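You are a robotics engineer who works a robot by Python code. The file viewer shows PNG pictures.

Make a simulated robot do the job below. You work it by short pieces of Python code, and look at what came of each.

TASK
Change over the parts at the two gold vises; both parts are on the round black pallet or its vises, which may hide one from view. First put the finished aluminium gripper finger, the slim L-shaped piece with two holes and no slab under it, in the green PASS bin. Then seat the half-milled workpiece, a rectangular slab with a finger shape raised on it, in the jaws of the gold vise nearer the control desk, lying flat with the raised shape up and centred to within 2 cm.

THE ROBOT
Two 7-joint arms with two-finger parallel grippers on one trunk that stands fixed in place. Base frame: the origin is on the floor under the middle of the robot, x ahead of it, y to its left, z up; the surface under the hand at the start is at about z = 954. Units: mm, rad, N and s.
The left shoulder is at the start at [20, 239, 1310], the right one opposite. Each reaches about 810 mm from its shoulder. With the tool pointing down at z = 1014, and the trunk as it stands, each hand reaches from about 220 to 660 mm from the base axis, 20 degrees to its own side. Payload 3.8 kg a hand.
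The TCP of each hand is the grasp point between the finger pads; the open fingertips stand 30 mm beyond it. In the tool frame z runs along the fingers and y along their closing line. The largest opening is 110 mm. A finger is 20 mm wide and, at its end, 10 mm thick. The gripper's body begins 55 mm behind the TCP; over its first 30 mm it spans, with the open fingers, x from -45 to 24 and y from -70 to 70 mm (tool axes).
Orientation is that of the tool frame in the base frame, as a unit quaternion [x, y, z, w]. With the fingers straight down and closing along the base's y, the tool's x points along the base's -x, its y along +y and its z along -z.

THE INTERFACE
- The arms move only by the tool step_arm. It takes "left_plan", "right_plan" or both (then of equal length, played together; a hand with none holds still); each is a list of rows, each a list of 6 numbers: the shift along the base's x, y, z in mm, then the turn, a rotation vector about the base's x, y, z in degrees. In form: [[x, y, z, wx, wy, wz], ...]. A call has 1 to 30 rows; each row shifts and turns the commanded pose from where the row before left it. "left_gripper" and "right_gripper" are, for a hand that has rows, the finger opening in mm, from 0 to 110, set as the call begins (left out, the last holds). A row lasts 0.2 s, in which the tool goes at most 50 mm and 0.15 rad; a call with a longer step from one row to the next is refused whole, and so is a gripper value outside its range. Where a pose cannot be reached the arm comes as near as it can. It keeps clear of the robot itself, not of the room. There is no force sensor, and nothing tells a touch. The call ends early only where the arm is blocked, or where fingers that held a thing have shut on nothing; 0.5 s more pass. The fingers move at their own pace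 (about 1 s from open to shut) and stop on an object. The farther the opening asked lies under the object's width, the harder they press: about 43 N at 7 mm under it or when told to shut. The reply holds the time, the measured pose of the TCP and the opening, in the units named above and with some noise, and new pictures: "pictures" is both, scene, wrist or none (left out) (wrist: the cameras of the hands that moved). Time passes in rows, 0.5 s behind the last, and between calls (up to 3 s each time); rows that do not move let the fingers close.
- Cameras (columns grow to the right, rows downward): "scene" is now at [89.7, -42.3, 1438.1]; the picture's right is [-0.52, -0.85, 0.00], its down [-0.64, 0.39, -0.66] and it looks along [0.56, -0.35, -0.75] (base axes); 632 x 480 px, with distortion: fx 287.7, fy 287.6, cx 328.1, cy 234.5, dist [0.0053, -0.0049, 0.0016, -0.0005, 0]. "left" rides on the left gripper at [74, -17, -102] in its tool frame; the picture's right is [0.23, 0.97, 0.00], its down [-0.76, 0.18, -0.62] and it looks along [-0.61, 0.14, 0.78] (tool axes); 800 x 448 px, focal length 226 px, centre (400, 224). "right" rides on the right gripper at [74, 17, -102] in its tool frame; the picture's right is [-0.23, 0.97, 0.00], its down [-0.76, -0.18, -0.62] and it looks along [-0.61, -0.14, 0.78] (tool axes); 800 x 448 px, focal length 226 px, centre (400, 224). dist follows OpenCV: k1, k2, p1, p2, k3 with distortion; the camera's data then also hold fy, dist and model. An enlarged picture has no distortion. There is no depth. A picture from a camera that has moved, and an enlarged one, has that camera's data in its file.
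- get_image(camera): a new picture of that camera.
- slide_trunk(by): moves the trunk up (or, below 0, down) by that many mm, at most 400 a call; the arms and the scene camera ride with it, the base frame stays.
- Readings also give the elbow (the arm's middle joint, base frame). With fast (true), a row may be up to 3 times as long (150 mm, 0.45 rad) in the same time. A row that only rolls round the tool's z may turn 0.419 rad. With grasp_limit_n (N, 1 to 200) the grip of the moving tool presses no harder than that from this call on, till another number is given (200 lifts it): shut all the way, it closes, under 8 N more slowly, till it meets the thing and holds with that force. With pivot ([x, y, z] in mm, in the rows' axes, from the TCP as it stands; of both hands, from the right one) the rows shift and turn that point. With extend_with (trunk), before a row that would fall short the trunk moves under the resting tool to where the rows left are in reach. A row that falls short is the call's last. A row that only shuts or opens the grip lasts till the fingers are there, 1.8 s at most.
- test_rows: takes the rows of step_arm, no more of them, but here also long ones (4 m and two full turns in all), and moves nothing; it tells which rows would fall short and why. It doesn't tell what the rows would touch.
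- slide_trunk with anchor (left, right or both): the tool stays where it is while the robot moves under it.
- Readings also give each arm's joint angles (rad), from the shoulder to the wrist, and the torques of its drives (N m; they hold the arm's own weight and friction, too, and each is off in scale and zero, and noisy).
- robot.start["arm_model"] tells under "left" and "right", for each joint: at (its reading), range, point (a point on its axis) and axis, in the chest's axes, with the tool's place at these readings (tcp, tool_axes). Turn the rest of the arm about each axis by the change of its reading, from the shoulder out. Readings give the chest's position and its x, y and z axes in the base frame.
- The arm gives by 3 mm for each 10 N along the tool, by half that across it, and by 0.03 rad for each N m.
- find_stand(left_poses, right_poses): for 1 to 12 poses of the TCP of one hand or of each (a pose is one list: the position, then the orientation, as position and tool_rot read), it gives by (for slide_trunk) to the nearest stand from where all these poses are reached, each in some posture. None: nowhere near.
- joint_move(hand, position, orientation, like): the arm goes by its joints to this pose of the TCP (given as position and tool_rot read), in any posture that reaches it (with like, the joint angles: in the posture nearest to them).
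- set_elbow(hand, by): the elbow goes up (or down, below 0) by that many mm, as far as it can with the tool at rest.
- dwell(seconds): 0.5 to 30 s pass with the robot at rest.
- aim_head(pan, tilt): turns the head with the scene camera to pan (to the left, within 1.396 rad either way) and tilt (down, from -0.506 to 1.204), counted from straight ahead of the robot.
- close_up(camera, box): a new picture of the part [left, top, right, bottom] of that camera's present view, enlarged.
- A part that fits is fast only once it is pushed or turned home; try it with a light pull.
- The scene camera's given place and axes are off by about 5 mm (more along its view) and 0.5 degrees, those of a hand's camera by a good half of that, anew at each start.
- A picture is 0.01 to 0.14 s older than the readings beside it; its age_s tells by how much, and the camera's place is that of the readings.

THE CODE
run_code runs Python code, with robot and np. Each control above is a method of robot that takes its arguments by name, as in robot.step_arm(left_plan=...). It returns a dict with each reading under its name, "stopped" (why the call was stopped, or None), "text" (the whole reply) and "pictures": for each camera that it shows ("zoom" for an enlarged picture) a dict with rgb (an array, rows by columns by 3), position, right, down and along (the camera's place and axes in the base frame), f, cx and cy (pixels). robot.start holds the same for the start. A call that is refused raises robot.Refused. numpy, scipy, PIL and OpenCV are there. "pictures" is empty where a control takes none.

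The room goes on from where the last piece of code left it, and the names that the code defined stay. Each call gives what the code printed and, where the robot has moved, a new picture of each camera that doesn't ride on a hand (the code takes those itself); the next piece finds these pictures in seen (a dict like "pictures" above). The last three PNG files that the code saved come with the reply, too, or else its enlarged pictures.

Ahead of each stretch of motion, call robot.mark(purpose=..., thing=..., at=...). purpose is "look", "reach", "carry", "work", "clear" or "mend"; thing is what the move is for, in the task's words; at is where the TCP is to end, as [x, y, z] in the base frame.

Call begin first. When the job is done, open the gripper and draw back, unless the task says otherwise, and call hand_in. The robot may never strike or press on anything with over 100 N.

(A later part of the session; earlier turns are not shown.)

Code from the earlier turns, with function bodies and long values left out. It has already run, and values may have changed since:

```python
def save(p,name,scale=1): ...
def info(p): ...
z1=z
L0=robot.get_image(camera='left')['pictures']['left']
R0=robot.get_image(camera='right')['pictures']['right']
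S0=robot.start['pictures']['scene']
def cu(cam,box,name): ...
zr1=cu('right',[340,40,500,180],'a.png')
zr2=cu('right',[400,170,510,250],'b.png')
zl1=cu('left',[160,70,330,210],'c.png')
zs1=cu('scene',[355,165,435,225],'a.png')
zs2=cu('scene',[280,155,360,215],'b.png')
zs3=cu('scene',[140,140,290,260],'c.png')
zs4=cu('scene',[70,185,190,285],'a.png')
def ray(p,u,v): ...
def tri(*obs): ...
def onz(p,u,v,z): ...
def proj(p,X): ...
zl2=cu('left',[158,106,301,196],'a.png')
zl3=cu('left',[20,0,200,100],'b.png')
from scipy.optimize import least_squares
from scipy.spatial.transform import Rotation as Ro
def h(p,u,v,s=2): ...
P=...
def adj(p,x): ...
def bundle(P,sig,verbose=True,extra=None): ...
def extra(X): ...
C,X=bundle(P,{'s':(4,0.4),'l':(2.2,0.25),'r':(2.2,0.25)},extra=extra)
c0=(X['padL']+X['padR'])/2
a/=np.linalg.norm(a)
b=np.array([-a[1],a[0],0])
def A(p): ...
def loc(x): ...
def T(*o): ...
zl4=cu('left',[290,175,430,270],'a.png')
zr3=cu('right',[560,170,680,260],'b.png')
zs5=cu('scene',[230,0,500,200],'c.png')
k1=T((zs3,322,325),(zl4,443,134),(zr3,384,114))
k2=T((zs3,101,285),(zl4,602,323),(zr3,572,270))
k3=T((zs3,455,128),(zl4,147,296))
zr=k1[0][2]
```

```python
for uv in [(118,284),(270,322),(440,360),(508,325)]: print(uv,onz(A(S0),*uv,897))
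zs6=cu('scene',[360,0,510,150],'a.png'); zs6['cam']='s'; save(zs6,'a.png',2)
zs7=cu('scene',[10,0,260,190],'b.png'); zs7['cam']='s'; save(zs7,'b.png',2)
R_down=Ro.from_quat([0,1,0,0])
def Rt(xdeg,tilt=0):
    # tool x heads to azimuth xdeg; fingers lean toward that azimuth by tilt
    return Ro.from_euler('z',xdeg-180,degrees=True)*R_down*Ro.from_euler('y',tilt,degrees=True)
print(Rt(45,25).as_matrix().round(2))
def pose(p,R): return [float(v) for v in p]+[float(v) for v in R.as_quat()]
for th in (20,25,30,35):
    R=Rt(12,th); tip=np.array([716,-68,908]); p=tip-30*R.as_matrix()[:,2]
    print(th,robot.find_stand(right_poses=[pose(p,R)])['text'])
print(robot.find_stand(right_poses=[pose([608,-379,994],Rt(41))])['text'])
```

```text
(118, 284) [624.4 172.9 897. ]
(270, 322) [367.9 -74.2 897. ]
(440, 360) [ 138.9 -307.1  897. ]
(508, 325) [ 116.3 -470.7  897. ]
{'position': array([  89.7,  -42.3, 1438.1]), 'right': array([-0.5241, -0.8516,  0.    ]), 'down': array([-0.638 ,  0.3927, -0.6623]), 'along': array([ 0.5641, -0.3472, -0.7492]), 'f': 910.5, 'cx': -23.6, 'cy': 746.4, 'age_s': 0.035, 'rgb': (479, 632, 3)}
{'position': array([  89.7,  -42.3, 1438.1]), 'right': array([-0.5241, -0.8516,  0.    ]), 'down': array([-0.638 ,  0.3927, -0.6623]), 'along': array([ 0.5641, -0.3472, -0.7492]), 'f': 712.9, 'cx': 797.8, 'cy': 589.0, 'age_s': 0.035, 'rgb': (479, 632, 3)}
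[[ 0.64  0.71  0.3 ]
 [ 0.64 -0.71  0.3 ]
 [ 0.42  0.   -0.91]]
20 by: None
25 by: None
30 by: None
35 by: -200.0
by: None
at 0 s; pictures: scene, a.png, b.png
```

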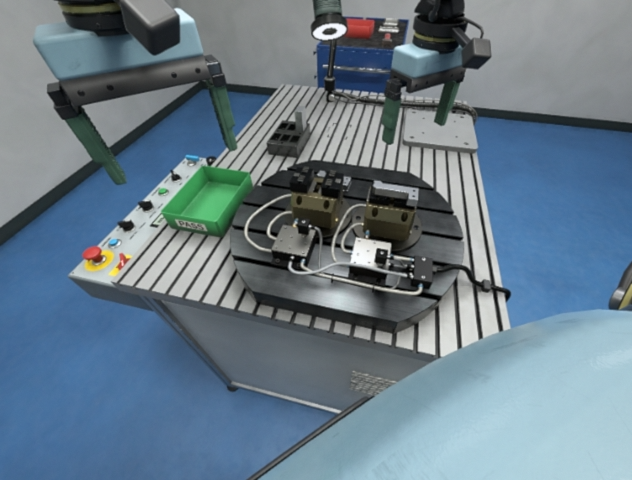

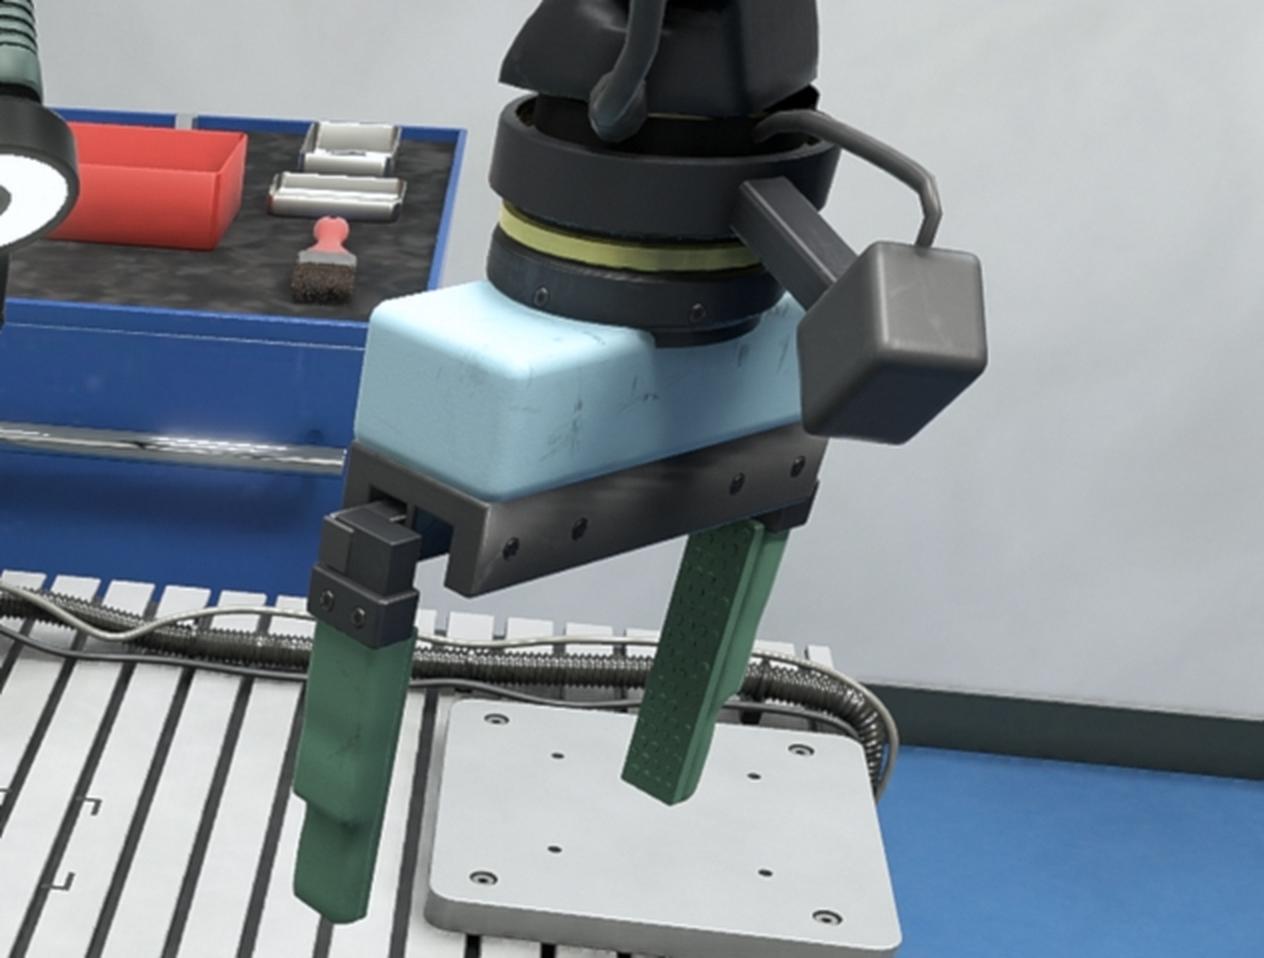

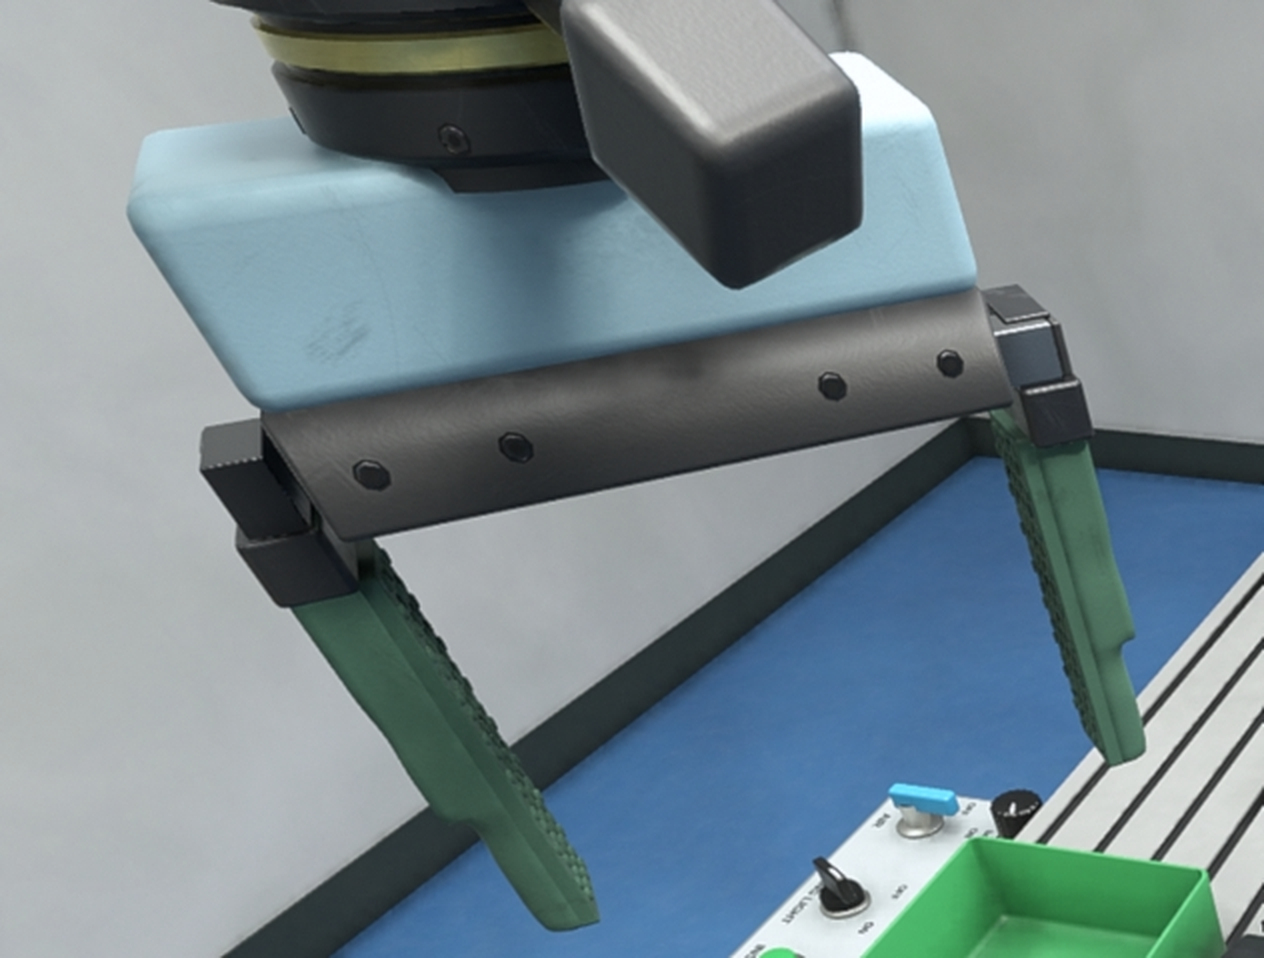

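```python
AM=robot.start['arm_model']
def fk(q,side='right',chest=np.array([0,0,1310.])):
    m=AM[side];R=np.eye(3);t=np.zeros(3);pts=[]
    for i in range(7):
        p=np.array(m['point'][i]);ax=np.array(m['axis'][i]);ax=ax/np.linalg.norm(ax)
        pts.append(R@p+t+chest)
        Ri=Ro.from_rotvec(ax*(q[i]-m['at'][i])).as_matrix()
        t=R@(p-Ri@p)+t;R=R@Ri
    return R@np.array(m['tcp'])+t+chest,R@np.array(m['tool_axes']).T,np.array(pts)
q0=np.array(robot.start['right_joint angles'])
for e in (0.035,0.1,0.2,0.3,0.4,0.5,0.6,0.8):
    q=q0.copy();q[3]=e;_,_,pts=fk(q);print(e,np.linalg.norm(pts[5]-pts[1]).round(1))
p0=np.array(robot.start['right_position']);Rs=Ro.from_quat(robot.start['right_tool_rot'])
def row(pa,Ra,pb,Rb): return [float(v) for v in np.r_[np.array(pb)-np.array(pa),np.degrees((Rb*Ra.inv()).as_rotvec())]]
for d in (590,600,605,610,615,620):
    r=robot.test_rows(right_plan=[row(p0,Rs,[20+d,-239,1120],Rt(45))]);print(d,r['text'])
for d in (580,590,595,600,605,610):
    print(d,robot.find_stand(right_poses=[pose([20+d,-239,1120],Rt(45))])['text'])
# gripper body from the picture (plane y = +60 tool side)
def onplane(p,u,v,ax,val):
    o,d=ray(p,u,v);return (o+d*(val-o[ax])/d[ax])
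for n,(u,v) in {'rail -x top':(355,441),'rail +x top':(493,503),'rail +x bot':(473,596),'blue -x top':(372,312),'blue +x top':(527,370)}.items():
    _,uu,vv=h(zs6,u,v);print(n,Rs.inv().apply(onplane(A(zs6),uu,vv,1,p0[1]+58)-p0).round(1))
```

```text
0.035 621.0
0.1 622.2
0.2 622.8
0.3 621.9
0.4 619.4
0.5 615.4
0.6 609.8
0.8 594.2
590 right hand would fall short: row 1 (row 1: joint 1, 2 at its end (1 is at the shoulder); short by 77.0 mm and 0.628 rad; another posture of the arm reaches the last pose; with extend_with the robot looks for a place from which the rows are in reach)
600 right hand would fall short: row 1 (row 1: joint 1, 2 at its end (1 is at the shoulder); short by 85.0 mm and 0.698 rad; another posture of the arm reaches the last pose; with extend_with the robot looks for a place from which the rows are in reach)
605 right hand would fall short: row 1 (row 1: joint 1, 2 at its end (1 is at the shoulder); short by 90.0 mm and 0.716 rad; another posture of the arm reaches the last pose; with extend_with the robot looks for a place from which the rows are in reach)
610 right hand would fall short: row 1 (row 1: joint 1, 2 at its end (1 is at the shoulder); short by 94.0 mm and 0.733 rad; another posture of the arm reaches the last pose; with extend_with the robot looks for a place from which the rows are in reach)
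615 right hand would fall short: row 1 (row 1: joint 1, 2 at its end (1 is at the shoulder); short by 99.0 mm and 0.768 rad; another posture of the arm reaches the last pose; with extend_with the robot looks for a place from which the rows are in reach)
620 right hand would fall short: row 1 (row 1: joint 1, 2 at its end (1 is at the shoulder); short by 103.0 mm and 0.785 rad; another posture of the arm reaches the last pose; with extend_with the robot looks for a place from which the rows are in reach)
580 by: 0.0
590 by: 0.0
595 by: None
600 by: None
605 by: None
610 by: None
rail -x top [-19.   57.9 -74.8]
rail +x top [ 26.   57.8 -75.3]
rail +x bot [ 25.7  57.8 -56.1]
blue -x top [ -19.7   57.8 -100.1]
blue +x top [  27.8   57.7 -100.8]
at 0 s; pictures: scene
```

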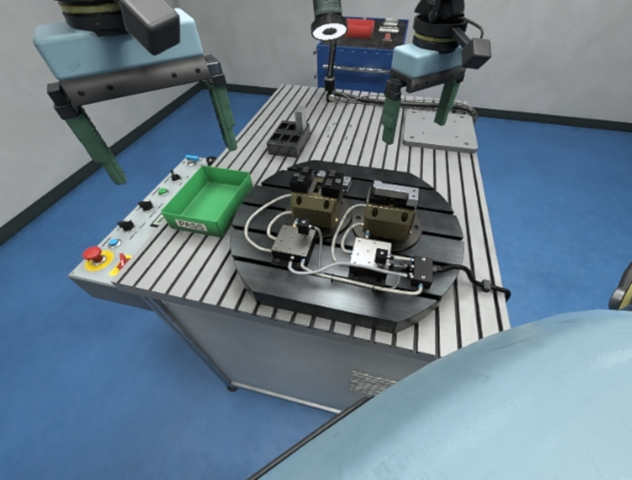

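```python
zs8=cu('scene',[95,235,200,315],'a.png'); zs8['cam']='s'; save(zs8,'a.png',2)
zl5=cu('left',[380,165,513,240],'b.png'); zl5['cam']='l'; save(zl5,'b.png',2)
zr5=cu('right',[640,115,773,190],'c.png'); zr5['cam']='r'; save(zr5,'c.png',2)
print(T((zs3,156,316),(zl4,574,265)),T((zs3,273,336),(zl4,489,161)),T((zs3,286,365),(zl4,491,135)),T((zs3,169,343),(zl4,574,237)))
```

```text
{'position': array([  89.7,  -42.3, 1438.1]), 'right': array([-0.5241, -0.8516,  0.    ]), 'down': array([-0.638 ,  0.3927, -0.6623]), 'along': array([ 0.5641, -0.3472, -0.7492]), 'f': 1720.6, 'cx': 1393.3, 'cy': -1.1, 'age_s': 0.035, 'rgb': (479, 632, 3)}
{'position': array([ 345.8,  -61.5, 1384.9]), 'right': array([-2.273e-01,  9.738e-01,  7.000e-04]), 'down': array([0.7623, 0.1775, 0.6224]), 'along': array([ 0.606 ,  0.142 , -0.7827]), 'f': 1352.3, 'cx': 122.2, 'cy': 352.4, 'age_s': 0.041, 'rgb': (448, 800, 3)}
{'position': array([ 337.7, -397.9, 1315.5]), 'right': array([ 0.2277,  0.9737, -0.0017]), 'down': array([ 0.7618, -0.177 ,  0.6231]), 'along': array([ 0.6065, -0.1431, -0.7821]), 'f': 1352.3, 'cx': -1430.8, 'cy': 651.1, 'age_s': 0.044, 'rgb': (448, 800, 3)}
(array([714.5,  18.6, 939.1]), [0.6, 0.6]) (array([654.1, -38.3, 943.6]), [0.3, 0.3]) (array([658.3, -38.3, 914. ]), [0.0, 0.0]) (array([714.2,  19. , 915.6]), [0.1, 0.1])
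at 0 s; pictures: a.png, b.png, c.png
```

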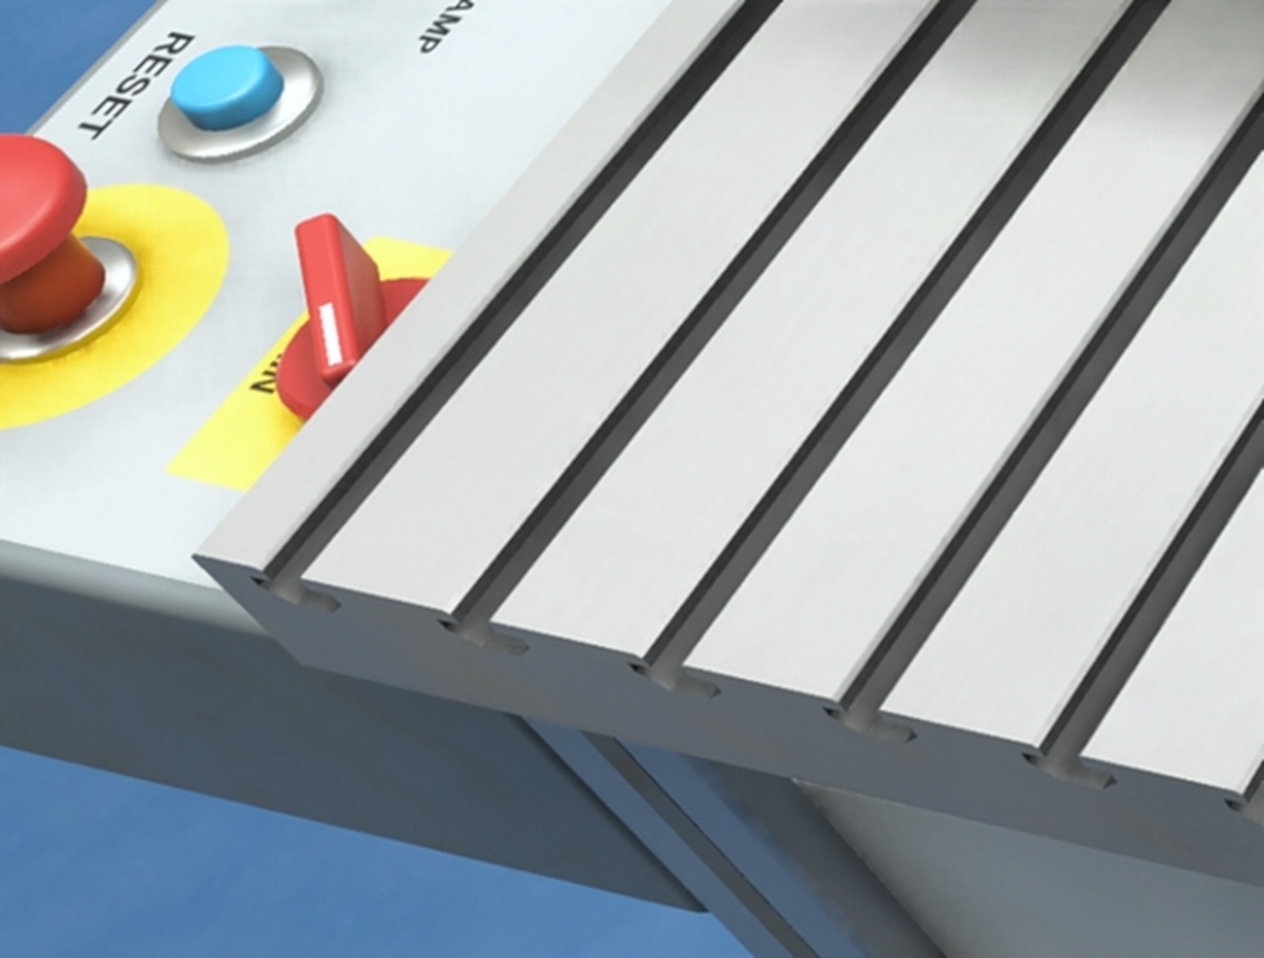

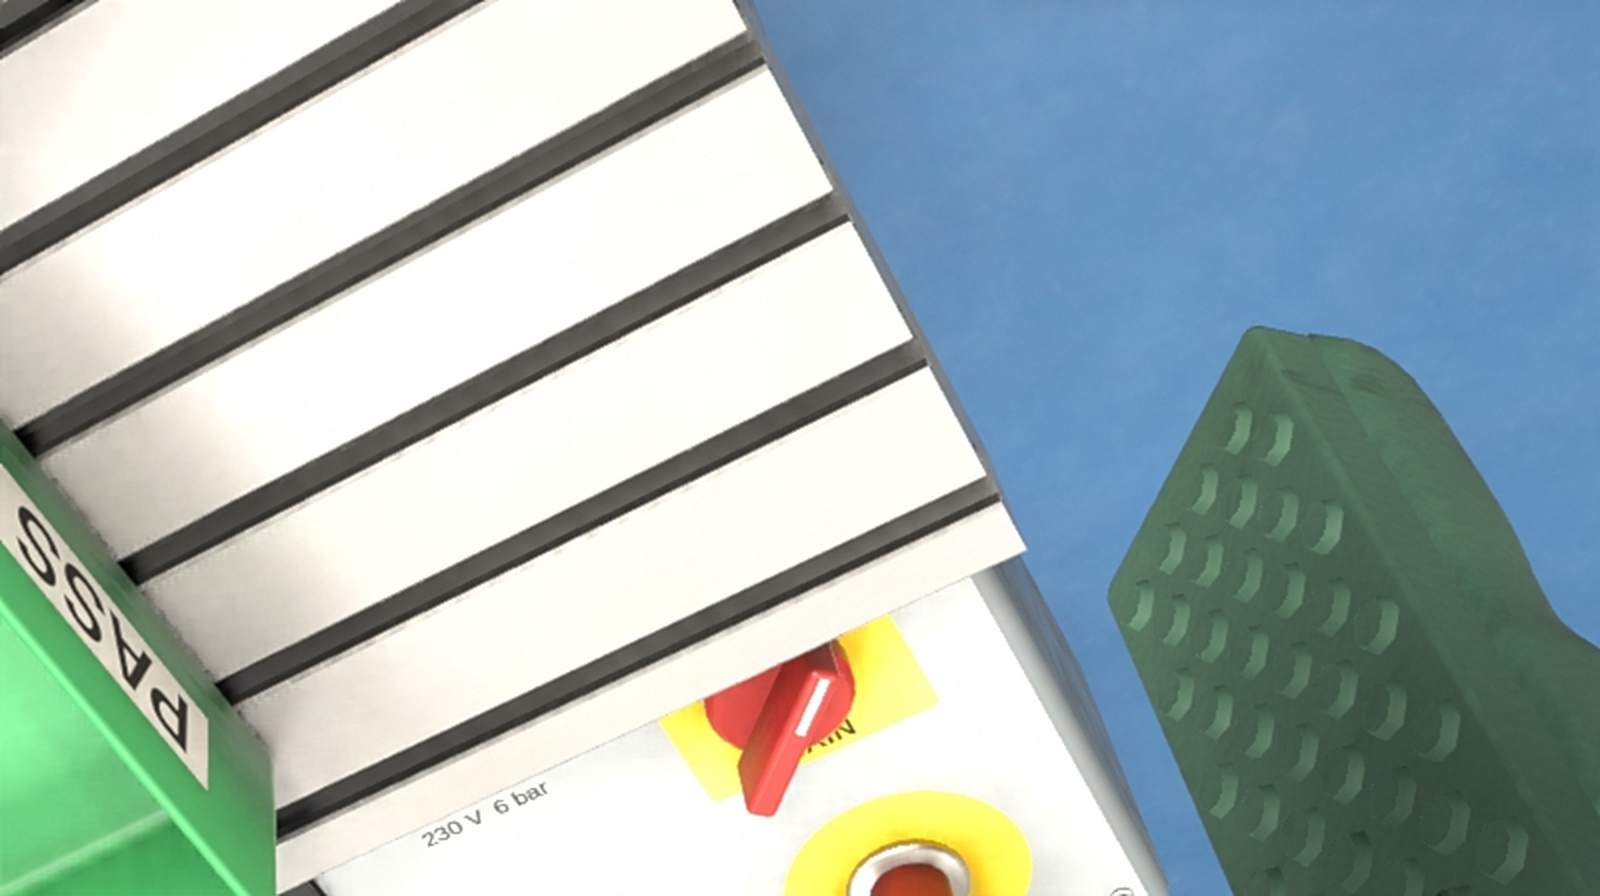

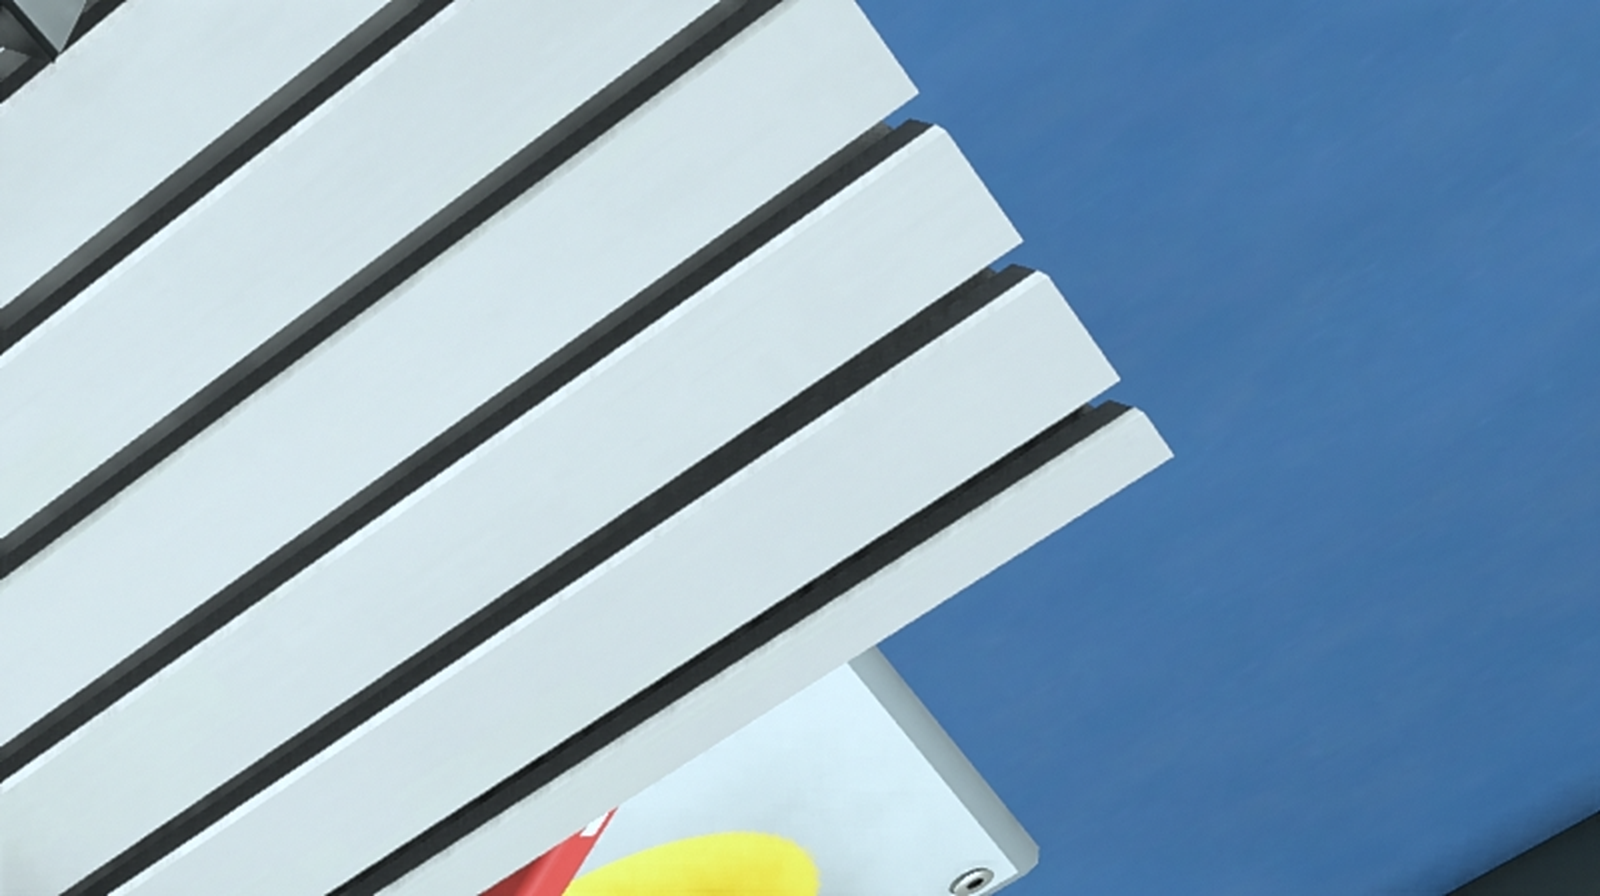

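```python
P['t0']=[h(zs8,192,555),h(zl5,1026,550),h(zr5,1174,456)]
P['t1']=[h(zs8,301,580),h(zl5,985,475),h(zr5,1121,379)]
P['t2']=[h(zs8,490,621),h(zl5,912,337),h(zr5,1023,240)]
P['t3']=[h(zs8,682,666),h(zl5,833,188),h(zr5,919,92)]
P['label']=[(zs3,156,316),h(zl5,208,789)]
def extra2(X):
    z=np.array([X[k][2] for k in('t0','t1','t2','t3')]);return extra(X)+list((z-z.mean())/0.3)
C,X=bundle(P,{'s':(4,0.4),'l':(2.2,0.25),'r':(2.2,0.25)},extra=extra2)
c0=(X['padL']+X['padR'])/2; a=X['padL']-X['padR']; a[2]=0; a/=np.linalg.norm(a); b=np.array([-a[1],a[0],0])
print(c0,np.degrees(np.arctan2(a[1],a[0])))
for n in ['t0','t1','t2','t3','label','fA','fc_far','ftip3','ftip4','sA','slab_far','slab_near','padL']:
    e=[np.linalg.norm(proj(A(p),X[n])-[u,v]).round(1) for p,u,v in P[n]]
    print(f"{n:15s}",X[n].round(1),loc(X[n]),np.array(e))
print(T((zs3,322,325),(zl4,443,134),(zr3,384,114)),T((zs3,101,285),(zl4,602,323),(zr3,572,270)),T((zs3,455,128),(zl4,147,296)))
# rim lines
for zz in (957,959,961):
  print(zz,'front',[loc(onz(A(p),u,v,zz))[1] for p,u,v in[(zs3,200,304),(zl4,520,219),(zr3,480,189)]],'right',[loc(onz(A(p),u,v,zz))[0] for p,u,v in[(zs3,390,223),(zl4,300,209),(zr3,290,176)]],'left',[loc(onz(A(p),u,v,zz))[0] for p,u,v in[(zs3,180,195),(zl4,540,355),(zr3,480,334)]],'back',[loc(onz(A(p),u,v,zz))[1] for p,u,v in[(zs3,360,114),(zl4,172,321)]])
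def ik(p,R,qseed,chestz=1310,side='right',w=0.02,qref=None):
    rg=np.array(AM[side]['range']); qref=qseed if qref is None else qref
    def f(q):
        t,M,_=fk(q,side,np.array([0,0,chestz]));return np.r_[(t-p),200*Ro.from_matrix(M@R.as_matrix().T).as_rotvec(),w*(q-qref)]
    s=least_squares(f,np.clip(qseed,rg[:,0]+.03,rg[:,1]-.03),bounds=(rg[:,0]+.02,rg[:,1]-.02));return s.x,np.linalg.norm(s.fun[:6])
rng=np.random.default_rng(0);rg=np.array(AM['right']['range'])
def sols(p,R,cz,n=25):
    out=[]
    for i in range(n):
        q,e=ik(p,R,rng.uniform(rg[:,0],rg[:,1]),cz,w=0.5)
        if e<1: out.append(q)
    out.sort(key=lambda q:(round(q[5]>0),fk(q)[2][3][2]))
    return out
Rg=Rt(45,32);pg=np.array([403,-388,1069+70])-30*Rg.as_matrix()[:,2]
for q in sols(pg,Rg,1310,40): print(q.round(2),fk(q)[2][3].round(0))
```

```text
s [2.2 1.3 1.1] [-0.07 -0.38  0.01]
l [ 0.6  0.2 -2.2] [ 0.19 -0.02  0.2 ]
r [-1.4 -0.6  1.5] [ 0.03 -0.05 -0.05]
[ 528.53243356 -280.83339319 1065.35749852] 45.13987659763264
t0              [640.5 186.6 897.6] [410.3 250.4 897.6] [0.4 0.3 0.2]
t1              [623.9 170.1 897.7] [386.9 250.4 897.7] [0.5 0.6 0.1]
t2              [595.7 141.7 897.8] [346.8 250.4 897.8] [0.4 0.  0.2]
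t3              [567.4 113.4 897.7] [306.9 250.6 897.7] [0.3 0.5 0.1]
label           [712.2  18.8 941.3] [342.   81.1 941.3] [1.1 0.7]
fA              [ 378.1 -412.7 1077.5] [-199.6   13.6 1077.5] [0.1 0.1]
fc_far          [ 378.8 -425.2 1077.5] [-207.9    4.3 1077.5] [0.5 0.6]
ftip3           [ 428.2 -375.5 1077.3] [-137.9    4.3 1077.3] [0.5 1.5 0.6]
ftip4           [ 424.6 -355.  1077.5] [-125.9   21.3 1077.5] [0.8 0.7 0.5]
sA              [ 585.1 -400.3  977.4] [ -44.8 -124.3  977.4] [0.3 0.4 0.5]
slab_far        [ 588.2 -418.2  959.8] [ -55.3 -139.1  959.8] [0.1 0.1]
slab_near       [ 561.6 -386.9  959.2] [-51.9 -98.2 959.2] [0.1 0.1]
padL            [ 560.6 -248.6 1065.4] [  45.5    0.  1065.4] [0.1 0.1]
(array([632.8, -63.8, 958.8]), [2.0, 1.4, 0.8]) (array([735.2,  39.4, 958.1]), [1.0, 1.0, 1.4]) (array([ 770.6, -201.5,  959.8]), [1.2, 1.2])
957 front [np.float64(78.4), np.float64(81.3), np.float64(80.6)] right [np.float64(228.0), np.float64(227.7), np.float64(228.6)] left [np.float64(375.5), np.float64(377.5), np.float64(377.9)] back [np.float64(-120.5), np.float64(-119.2)]
959 front [np.float64(80.0), np.float64(82.2), np.float64(80.5)] right [np.float64(226.5), np.float64(226.8), np.float64(226.2)] left [np.float64(373.4), np.float64(375.8), np.float64(374.6)] back [np.float64(-118.0), np.float64(-117.3)]
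961 front [np.float64(81.7), np.float64(83.2), np.float64(80.4)] right [np.float64(224.9), np.float64(225.8), np.float64(223.7)] left [np.float64(371.2), np.float64(374.2), np.float64(371.3)] back [np.float64(-115.5), np.float64(-115.4)]
Traceback (most recent call last):
  File "code12", line 32, in <module>
    for q in sols(pg,Rg,1310,40): print(q.round(2),fk(q)[2][3].round(0))
             ~~~~^^^^^^^^^^^^^^^
  File "code12", line 29, in sols
    out.sort(key=lambda q:(round(q[5]>0),fk(q)[2][3][2]))
    ~~~~~~~~^^^^^^^^^^^^^^^^^^^^^^^^^^^^^^^^^^^^^^^^^^^^^
  File "code12", line 29, in <lambda>
    out.sort(key=lambda q:(round(q[5]>0),fk(q)[2][3][2]))
                           ~~~~~^^^^^^^^
TypeError: type numpy.bool doesn't define __round__ method
at 0 s; pictures: none, as the robot has not moved
```

```python
np.set_printoptions(suppress=True,linewidth=160)
def sols(p,R,cz,n=25):
    out=[]
    for i in range(n):
        q,e=ik(p,R,rng.uniform(rg[:,0],rg[:,1]),cz,w=0.5)
        if e<1: out.append(q)
    out.sort(key=lambda q:(int(q[5]>0),fk(q)[2][3][2]))
    return out
for q in sols(pg,Rg,1310,40): print(q.round(2),fk(q)[2][3].round(0))
def W(l): return np.array([c0[0],c0[1],0])+l[0]*a+l[1]*b+np.array([0,0,l[2]])
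ss=np.linspace(0,1,100)
cor=[(229,78.5),(372,78.5),(372,-115),(229,-115)]
rim=np.array([W([cor[i][0]*(1-s)+cor[(i+1)%4][0]*s,cor[i][1]*(1-s)+cor[(i+1)%4][1]*s,958.5]) for i in range(4) for s in ss])
def boxd(Pl,lo,hi):
    c=(np.array(lo)+hi)/2;hh=(np.array(hi)-lo)/2;d=np.abs(Pl-c)-hh
    return (np.linalg.norm(np.maximum(d,0),axis=1)+np.minimum(d.max(1),0)).min()
part=np.array([(-43,-8.5),(-43,26),(-25,26),(45,8.5),(45,-14)])
def ev(la,lb,az,th,tipz=909):
    R=Rt(az,th);M=R.as_matrix();tip=W([la,lb,tipz]);p=tip-30*M[:,2];wr=p-190*M[:,2]
    Pl=(rim-p)@M
    d=np.radians(az-45.1);pa=la+part[:,0]*np.cos(d)-part[:,1]*np.sin(d);pb=lb+part[:,0]*np.sin(d)+part[:,1]*np.cos(d)
    return dict(reach=np.hypot(wr[0]-20,wr[1]+239).round(0),wz=wr[2].round(0),wall=round(min(pa.min()-231,76-pb.max()),1),body=boxd(Pl,[-24,-62,-102],[24,62,-55]).round(1),bump55=boxd(Pl,[-45,-30,-102],[0,30,-55]).round(1),bump75=boxd(Pl,[-45,-30,-102],[0,30,-75]).round(1))
for th in (30,33,36,40):
  for az in (-20,0,15,30,45):
    best=None
    for la in range(260,330,2):
      for lb in range(-30,50,2):
        e=ev(la,lb,az,th)
        if e['reach']<=603:
            sc=min(e['wall'],e['body'],e['bump75'])
            if best is None or sc>best[0]: best=(sc,la,lb,{k:float(v) for k,v in e.items()})
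    print(th,az,best)
```

```text
[ 0.33  0.76  0.37  2.02  1.28 -1.99  2.7 ] [ 119. -469. 1105.]
[ 0.33  0.76  0.37  2.02  1.28 -1.99  2.7 ] [ 119. -469. 1105.]
[ 0.19  1.03  0.28  2.02  1.46 -1.69  2.76] [  78. -519. 1158.]
[ 0.17  1.05  0.27  2.02  1.48 -1.66  2.76] [  74. -523. 1164.]
[-0.26  1.45  0.39  2.02  1.73 -1.22  2.75] [  40. -560. 1277.]
[-0.56  1.5   0.66  2.02  1.77 -1.16  2.73] [  38. -562. 1294.]
[ 1.88  1.61 -1.82  2.02  1.8  -1.11  2.72] [  37. -562. 1308.]
[ 1.68  1.61 -1.63  2.02  1.81 -1.1   2.72] [  36. -562. 1310.]
[ 1.23  1.61 -1.19  2.02  1.82 -1.08  2.71] [  36. -562. 1316.]
[ 1.64 -0.3   1.59  2.02 -1.28 -1.99  0.71] [ 336. -172. 1332.]
[ 1.66 -0.3   1.61  2.02 -1.3  -1.97  0.7 ] [ 336. -172. 1338.]
[-0.12  2.18 -0.3   2.02  2.57 -0.54  2.2 ] [  69. -508. 1483.]
[-0.12  2.18 -0.3   2.02  2.57 -0.54  2.2 ] [  69. -508. 1483.]
[ 2.25 -0.1   2.17  2.02 -1.67 -1.32  0.64] [ 283. -230. 1499.]
[-0.18  2.29 -0.33  2.02  2.84 -0.49  1.96] [  84. -487. 1508.]
[-0.29  2.51 -0.42  2.02 -2.84 -0.49  1.44] [ 118. -440. 1544.]
[ 2.64  0.3   2.55  2.02 -2.15 -0.74  0.88] [ 186. -351. 1564.]
[ 0.33  0.76  0.37  2.02 -1.86  1.99 -0.44] [ 119. -469. 1105.]
[ 0.09  1.18  0.25  2.02 -1.58  1.52 -0.37] [  59. -540. 1197.]
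[-0.32  1.47  0.44  2.02 -1.4   1.2  -0.4 ] [  39. -561. 1282.]
[ 2.25  1.62 -2.18  2.02 -1.35  1.13 -0.41] [  37. -562. 1302.]
[ 2.15  1.62 -2.08  2.02 -1.35  1.13 -0.42] [  37. -562. 1304.]
[ 2.06  1.62 -2.    2.02 -1.34  1.12 -0.42] [  37. -562. 1305.]
[ 2.    1.61 -1.94  2.02 -1.34  1.12 -0.42] [  36. -562. 1306.]
[ 1.92  1.61 -1.86  2.02 -1.34  1.11 -0.42] [  36. -562. 1307.]
[ 1.82  1.61 -1.76  2.02 -1.34  1.11 -0.42] [  36. -562. 1308.]
[ 1.66  1.61 -1.6   2.02 -1.33  1.1  -0.42] [  36. -562. 1310.]
[ 1.49  1.61 -1.44  2.02 -1.33  1.1  -0.42] [  36. -562. 1313.]
[ 1.49  1.61 -1.44  2.02 -1.33  1.1  -0.42] [  36. -562. 1313.]
[ 1.08  1.62 -1.05  2.02 -1.31  1.08 -0.43] [  36. -562. 1318.]
[ 0.93  1.62 -0.91  2.02 -1.31  1.07 -0.43] [  36. -562. 1321.]
[ 0.46  1.67 -0.47  2.02 -1.26  1.01 -0.45] [  36. -561. 1338.]
[ 2.24 -0.11  2.17  2.02  1.47  1.33 -2.5 ] [ 284. -229. 1498.]
[-0.16  2.26 -0.32  2.02 -0.4   0.5  -1.09] [  79. -495. 1500.]
[-0.29  2.51 -0.42  2.02  0.31  0.49 -1.71] [ 119. -439. 1545.]
[ 2.49  0.12  2.41  2.02  1.23  0.97 -2.41] [ 229. -296. 1550.]
[ 2.64  0.3   2.55  2.02  1.    0.74 -2.27] [ 186. -351. 1564.]
30 -20 (np.float64(-1.9), 260, 28, {'reach': 603.0, 'wz': 1100.0, 'wall': -1.9, 'body': 12.9, 'bump55': 12.7, 'bump75': 32.7})
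30 0 (np.float64(7.2), 276, 20, {'reach': 603.0, 'wz': 1100.0, 'wall': 7.2, 'body': 12.1, 'bump55': 4.8, 'bump75': 24.8})
30 15 (np.float64(9.5), 282, 22, {'reach': 603.0, 'wz': 1100.0, 'wall': 9.5, 'body': 12.1, 'bump55': 5.0, 'bump75': 25.0})
30 30 (np.float64(7.3), 282, 32, {'reach': 603.0, 'wz': 1100.0, 'wall': 7.3, 'body': 12.1, 'bump55': 10.5, 'bump75': 30.5})
30 45 (np.float64(2.0), 276, 46, {'reach': 603.0, 'wz': 1100.0, 'wall': 2.0, 'body': 18.6, 'bump55': 18.6, 'bump75': 38.6})
33 -20 (np.float64(7.2), 264, 18, {'reach': 603.0, 'wz': 1094.0, 'wall': 7.2, 'body': 8.7, 'bump55': 5.6, 'bump75': 25.6})
33 0 (np.float64(8.7), 278, 4, {'reach': 603.0, 'wz': 1094.0, 'wall': 10.6, 'body': 8.7, 'bump55': -1.9, 'bump75': 16.0})
33 15 (np.float64(8.7), 282, 4, {'reach': 603.0, 'wz': 1094.0, 'wall': 9.5, 'body': 8.7, 'bump55': 0.8, 'bump75': 19.7})
33 30 (np.float64(8.7), 284, 18, {'reach': 603.0, 'wz': 1094.0, 'wall': 9.3, 'body': 8.7, 'bump55': 8.0, 'bump75': 27.7})
33 45 (np.float64(8.0), 282, 40, {'reach': 603.0, 'wz': 1094.0, 'wall': 8.0, 'body': 14.6, 'bump55': 14.6, 'bump75': 34.6})
36 -20 (np.float64(5.4), 264, 20, {'reach': 595.0, 'wz': 1087.0, 'wall': 6.1, 'body': 5.4, 'bump55': 5.1, 'bump75': 25.1})
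36 0 (np.float64(5.2), 274, -20, {'reach': 603.0, 'wz': 1087.0, 'wall': 6.6, 'body': 5.2, 'bump55': -5.0, 'bump75': 9.5})
36 15 (np.float64(5.2), 278, -18, {'reach': 602.0, 'wz': 1087.0, 'wall': 5.5, 'body': 5.2, 'bump55': 1.4, 'bump75': 20.3})
36 30 (np.float64(7.3), 282, 30, {'reach': 586.0, 'wz': 1087.0, 'wall': 7.3, 'body': 7.4, 'bump55': 7.8, 'bump75': 27.6})
36 45 (np.float64(11.4), 286, 32, {'reach': 603.0, 'wz': 1087.0, 'wall': 12.0, 'body': 11.4, 'bump55': 11.4, 'bump75': 31.4})
40 -20 (np.float64(4.1), 262, 22, {'reach': 583.0, 'wz': 1078.0, 'wall': 4.1, 'body': 5.2, 'bump55': 5.2, 'bump75': 25.2})
40 0 (np.float64(2.8), 272, 24, {'reach': 567.0, 'wz': 1078.0, 'wall': 3.2, 'body': 2.8, 'bump55': 2.8, 'bump75': 22.8})
40 15 (np.float64(3.5), 276, 26, {'reach': 565.0, 'wz': 1078.0, 'wall': 3.5, 'body': 4.0, 'bump55': 4.0, 'bump75': 24.0})
40 30 (np.float64(6.4), 282, 32, {'reach': 573.0, 'wz': 1078.0, 'wall': 7.3, 'body': 6.4, 'bump55': 6.5, 'bump75': 26.4})
40 45 (np.float64(10.4), 286, 20, {'reach': 601.0, 'wz': 1078.0, 'wall': 12.0, 'body': 10.4, 'bump55': 10.4, 'bump75': 30.4})
at 0 s; pictures: none, as the robot has not moved
```

```python
def tipof(q,cz=1310):
    t,M,pts=fk(q,'right',np.array([0,0,cz]));return t+30*M[:,2],M,pts
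def jpath(qa,qb,cz=1310,n=8):
    for s in np.linspace(0,1,n+1):
        t,M,pts=tipof(qa+(qb-qa)*s,cz);print(round(s,2),'tip',t.round(0),'z',M[:,2].round(2),'x',M[:,0].round(2),'elb',pts[3].round(0),'wr',pts[5].round(0))
TH=33
Rg=Rt(45.1,TH);zg=Rg.as_matrix()[:,2]
tipg=W([-165,12.9,1070.0]);print(tipg)
pre=tipg+np.array([0,0,55])-30*zg
for seed in ([0.09,1.18,0.25,2.02,-1.58,1.52,-0.37],[0.0,1.35,0.25,2.02,-1.45,1.3,-0.37],[0.9,1.62,-0.9,2.02,-1.3,1.1,-0.4]):
    qa,e=ik(pre,Rg,np.array(seed),w=1);print(qa.round(2),e);jpath(q0,qa,n=6)
Rb=Rt(22,TH);tipb=W([285,14,909]);hov=tipb+np.array([0,0,210])-30*Rb.as_matrix()[:,2]
qb,e=ik(hov,Rb,np.array([1.7,0.0,-2.1,0.7,-0.9,0.7,0]),w=1);print(qb.round(2),e)
qa,e=ik(pre,Rg,np.array([0.0,1.35,0.25,2.02,-1.45,1.3,-0.37]),w=1);jpath(qa,qb)
qa2,e=ik(pre,Rg,np.array([0.9,1.62,-0.9,2.02,-1.3,1.1,-0.4]),w=1);jpath(qa2,qb)
print([loc(onz(A(zs3),u,v,954)) for u,v in[(378,354),(389,311),(418,258),(428,232),(482,181),(385,440)]])
```

```text
[ 403.00107668 -388.69111632 1070.        ]
[ 0.04  1.14  0.28  2.02 -1.61  1.5  -0.4 ] 0.0009724524483790872
0.0 tip [ 411. -415. 1186.] z [ 0. -0. -1.] x [-1.  0. -0.] elb [ 131. -500. 1466.] wr [ 411. -415. 1406.]
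0.17 tip [ 398. -434. 1179.] z [ 0.06  0.06 -1.  ] x [-0.91  0.4  -0.03] elb [  99. -528. 1431.] wr [ 385. -447. 1398.]
0.33 tip [ 388. -444. 1167.] z [ 0.12  0.12 -0.99] x [-0.68  0.73  0.01] elb [  74. -548. 1388.] wr [ 362. -471. 1384.]
0.5 tip [ 384. -443. 1154.] z [ 0.18  0.19 -0.97] x [-0.36  0.93  0.11] elb [  55. -559. 1340.] wr [ 344. -485. 1366.]
0.67 tip [ 385. -434. 1140.] z [ 0.25  0.25 -0.93] x [-0.    0.97  0.26] elb [  45. -561. 1288.] wr [ 330. -489. 1346.]
0.83 tip [ 392. -415. 1130.] z [ 0.32  0.32 -0.89] x [0.33 0.85 0.42] elb [  45. -553. 1236.] wr [ 322. -485. 1326.]
1.0 tip [ 403. -389. 1125.] z [ 0.38  0.39 -0.84] x [0.59 0.59 0.54] elb [  53. -536. 1185.] wr [ 318. -474. 1309.]
[-0.09  1.3   0.29  2.02 -1.51  1.33 -0.41] 0.002081708973743867
0.0 tip [ 411. -415. 1186.] z [ 0. -0. -1.] x [-1.  0. -0.] elb [ 131. -500. 1466.] wr [ 411. -415. 1406.]
0.17 tip [ 402. -428. 1176.] z [ 0.06  0.06 -1.  ] x [-0.92  0.4  -0.03] elb [ 105. -524. 1436.] wr [ 389. -441. 1395.]
0.33 tip [ 395. -434. 1165.] z [ 0.12  0.12 -0.99] x [-0.69  0.72  0.01] elb [  82. -543. 1401.] wr [ 369. -461. 1381.]
0.5 tip [ 392. -432. 1152.] z [ 0.18  0.19 -0.96] x [-0.37  0.92  0.11] elb [  64. -555. 1361.] wr [ 352. -474. 1364.]
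0.67 tip [ 392. -424. 1140.] z [ 0.25  0.26 -0.93] x [-0.01  0.97  0.26] elb [  51. -561. 1319.] wr [ 337. -480. 1346.]
0.83 tip [ 396. -409. 1131.] z [ 0.32  0.32 -0.89] x [0.32 0.85 0.42] elb [  43. -560. 1274.] wr [ 326. -480. 1327.]
1.0 tip [ 403. -389. 1125.] z [ 0.38  0.39 -0.84] x [0.59 0.59 0.54] elb [  41. -552. 1230.] wr [ 318. -474. 1309.]
[ 0.89  1.64 -0.92  2.02 -1.3   1.   -0.47] 0.0013746148634186828
0.0 tip [ 411. -415. 1186.] z [ 0. -0. -1.] x [-1.  0. -0.] elb [ 131. -500. 1466.] wr [ 411. -415. 1406.]
0.17 tip [ 395. -454. 1188.] z [ 0.09  0.02 -1.  ] x [-0.89  0.46 -0.07] elb [  87. -518. 1459.] wr [ 376. -459. 1407.]
0.33 tip [ 381. -476. 1179.] z [ 0.16  0.07 -0.98] x [-0.6   0.8  -0.04] elb [  52. -534. 1439.] wr [ 345. -491. 1396.]
0.5 tip [ 374. -478. 1163.] z [ 0.24  0.14 -0.96] x [-0.25  0.97  0.08] elb [  28. -546. 1411.] wr [ 322. -509. 1375.]
0.67 tip [ 377. -463. 1145.] z [ 0.3   0.22 -0.93] x [0.1  0.96 0.26] elb [  17. -555. 1379.] wr [ 311. -511. 1350.]
0.83 tip [ 388. -432. 1131.] z [ 0.35  0.3  -0.89] x [0.38 0.82 0.43] elb [  19. -560. 1348.] wr [ 311. -498. 1326.]
1.0 tip [ 403. -389. 1125.] z [ 0.38  0.39 -0.84] x [0.59 0.59 0.54] elb [  33. -562. 1322.] wr [ 318. -474. 1309.]
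[ 1.78  0.05 -2.26  0.71 -0.99  0.75  0.16] 0.0038602848538481014
0.0 tip [ 403. -389. 1125.] z [ 0.38  0.39 -0.84] x [0.59 0.59 0.54] elb [  41. -552. 1230.] wr [ 318. -474. 1309.]
0.12 tip [ 432. -350. 1075.] z [ 0.34  0.58 -0.74] x [0.71 0.36 0.61] elb [  68. -532. 1181.] wr [ 357. -477. 1238.]
0.25 tip [ 466. -281. 1035.] z [ 0.27  0.72 -0.64] x [0.8  0.2  0.57] elb [ 114. -502. 1147.] wr [ 405. -440. 1175.]
0.38 tip [ 494. -196. 1008.] z [ 0.18  0.8  -0.57] x [0.86 0.15 0.48] elb [ 171. -465. 1134.] wr [ 455. -372. 1134.]
0.5 tip [ 516. -112.  991.] z [ 0.08  0.81 -0.58] x [0.91 0.18 0.38] elb [ 230. -421. 1145.] wr [ 498. -291. 1118.]
0.62 tip [537. -52. 979.] z [ 0.02  0.75 -0.66] x [0.92 0.25 0.31] elb [ 283. -375. 1178.] wr [ 531. -217. 1124.]
0.75 tip [574. -27. 980.] z [ 0.06  0.62 -0.78] x [0.91 0.29 0.3 ] elb [ 321. -326. 1229.] wr [ 560. -164. 1152.]
0.88 tip [ 638.  -38. 1016.] z [ 0.23  0.43 -0.88] x [0.88 0.3  0.38] elb [ 341. -279. 1292.] wr [ 588. -132. 1209.]
1.0 tip [ 720.  -69. 1119.] z [ 0.5   0.2  -0.84] x [0.78 0.31 0.54] elb [ 340. -233. 1359.] wr [ 609. -114. 1303.]
0.0 tip [ 403. -389. 1125.] z [ 0.38  0.39 -0.84] x [0.59 0.59 0.54] elb [  33. -562. 1322.] wr [ 318. -474. 1309.]
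0.12 tip [ 447. -354. 1090.] z [ 0.35  0.5  -0.79] x [0.68 0.45 0.58] elb [  85. -555. 1285.] wr [ 369. -465. 1264.]
0.25 tip [ 488. -309. 1058.] z [ 0.3   0.57 -0.76] x [0.75 0.35 0.56] elb [ 142. -535. 1260.] wr [ 421. -435. 1225.]
0.38 tip [ 525. -258. 1031.] z [ 0.25  0.6  -0.76] x [0.81 0.3  0.5 ] elb [ 198. -503. 1250.] wr [ 470. -390. 1198.]
0.5 tip [ 559. -209. 1012.] z [ 0.21  0.58 -0.78] x [0.85 0.28 0.44] elb [ 249. -460. 1254.] wr [ 513. -337. 1185.]
0.62 tip [ 593. -166. 1006.] z [ 0.2   0.52 -0.83] x [0.87 0.28 0.39] elb [ 292. -410. 1271.] wr [ 549. -282. 1188.]
0.75 tip [ 632. -132. 1017.] z [ 0.25  0.43 -0.87] x [0.87 0.29 0.39] elb [ 322. -354. 1296.] wr [ 578. -226. 1208.]
0.88 tip [ 676. -102. 1053.] z [ 0.35  0.31 -0.88] x [0.85 0.3  0.44] elb [ 339. -294. 1327.] wr [ 599. -171. 1247.]
1.0 tip [ 720.  -69. 1119.] z [ 0.5   0.2  -0.84] x [0.78 0.31 0.54] elb [ 340. -233. 1359.] wr [ 609. -114. 1303.]
[array([185.8,  89.5, 954. ]), array([195.2,  55.5, 954. ]), array([198.3,   7.9, 954. ]), array([202.6, -16.4, 954. ]), array([189. , -72.8, 954. ]), array([153.4, 147.4, 954. ])]
at 0 s; pictures: none, as the robot has not moved
```

```python
qa,e=ik(pre,Rg,np.array([0.9,1.6,-0.85,2.02,-1.3,1.05,-0.45]),w=1);print(qa.round(2),e)
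robot.mark(purpose='reach',thing='finished aluminium gripper finger',at=[float(v) for v in (tipg-30*zg).round(0)])
r=robot.joint_move(hand='right',position=[float(v) for v in pre],orientation=[float(v) for v in Rg.as_quat()],like=[float(v) for v in qa])
print(r['text']);print(pre,Rg.as_quat())
r1=r
R1=robot.get_image(camera='right')['pictures']['right'];info(R1);save(R1,'a.png',1.5)
zs9=cu('scene',[330,80,510,230],'b.png');save(zs9,'b.png',2)
```

```text
[ 0.86  1.64 -0.9   2.02 -1.3   1.   -0.47] 0.0009428272769002787
t: 3.1
left_position: [419.4, -45.4, 1280.9]
left_tool_rot: [0.0, 1.0, -0.001, 0.0]
left_gripper_width: 110.1
left_joint angles: [1.798, 0.061, -1.358, 1.382, -1.384, 1.833, -1.772]
left_joint torques: [15.21, 1.58, 6.21, -1.79, -0.04, 0.02, -0.09]
left_elbow: [337.8, 230.3, 1391.0]
right_position: [391.1, -400.3, 1150.2]
right_tool_rot: [0.886, 0.368, 0.262, -0.107]
right_gripper_width: 110.0
right_joint angles: [0.777, 1.641, -0.813, 2.025, -1.299, 0.991, -0.464]
right_joint torques: [5.34, 5.48, 10.65, -1.33, 0.15, -0.61, -0.11]
right_elbow: [34.4, -562.7, 1325.4]
trunk travel left (down, up): [-406.0, 164.0]
chest position: [0.5, -0.3, 1310.1]
chest axes: [[1.0, 0.0, 0.0], [0.0, 1.0, 0.0], [0.0, 0.0, 1.0]]
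head pan, tilt: [-0.552, 0.846]
[ 391.46772034 -400.26480209 1150.16011704] [ 0.88551339  0.36769732  0.26230102 -0.10891691]
{'position': array([ 408. , -406.8, 1274.8]), 'right': array([ 0.5568, -0.8219, -0.1205]), 'down': array([-0.8151, -0.5685,  0.1112]), 'along': array([-0.1598,  0.0363, -0.9864]), 'f': 226.4, 'cx': 400.0, 'cy': 224.0, 'age_s': 0.016, 'rgb': (448, 800, 3)}
{'position': array([  89.7,  -42.4, 1438.5]), 'right': array([-0.5241, -0.8516,  0.    ]), 'down': array([-0.6381,  0.3927, -0.6623]), 'along': array([ 0.564 , -0.3471, -0.7492]), 'f': 915.0, 'cx': 23.0, 'cy': 493.1, 'age_s': 0.041, 'rgb': (479, 632, 3)}
at 3 s; pictures: scene, a.png, b.png
```

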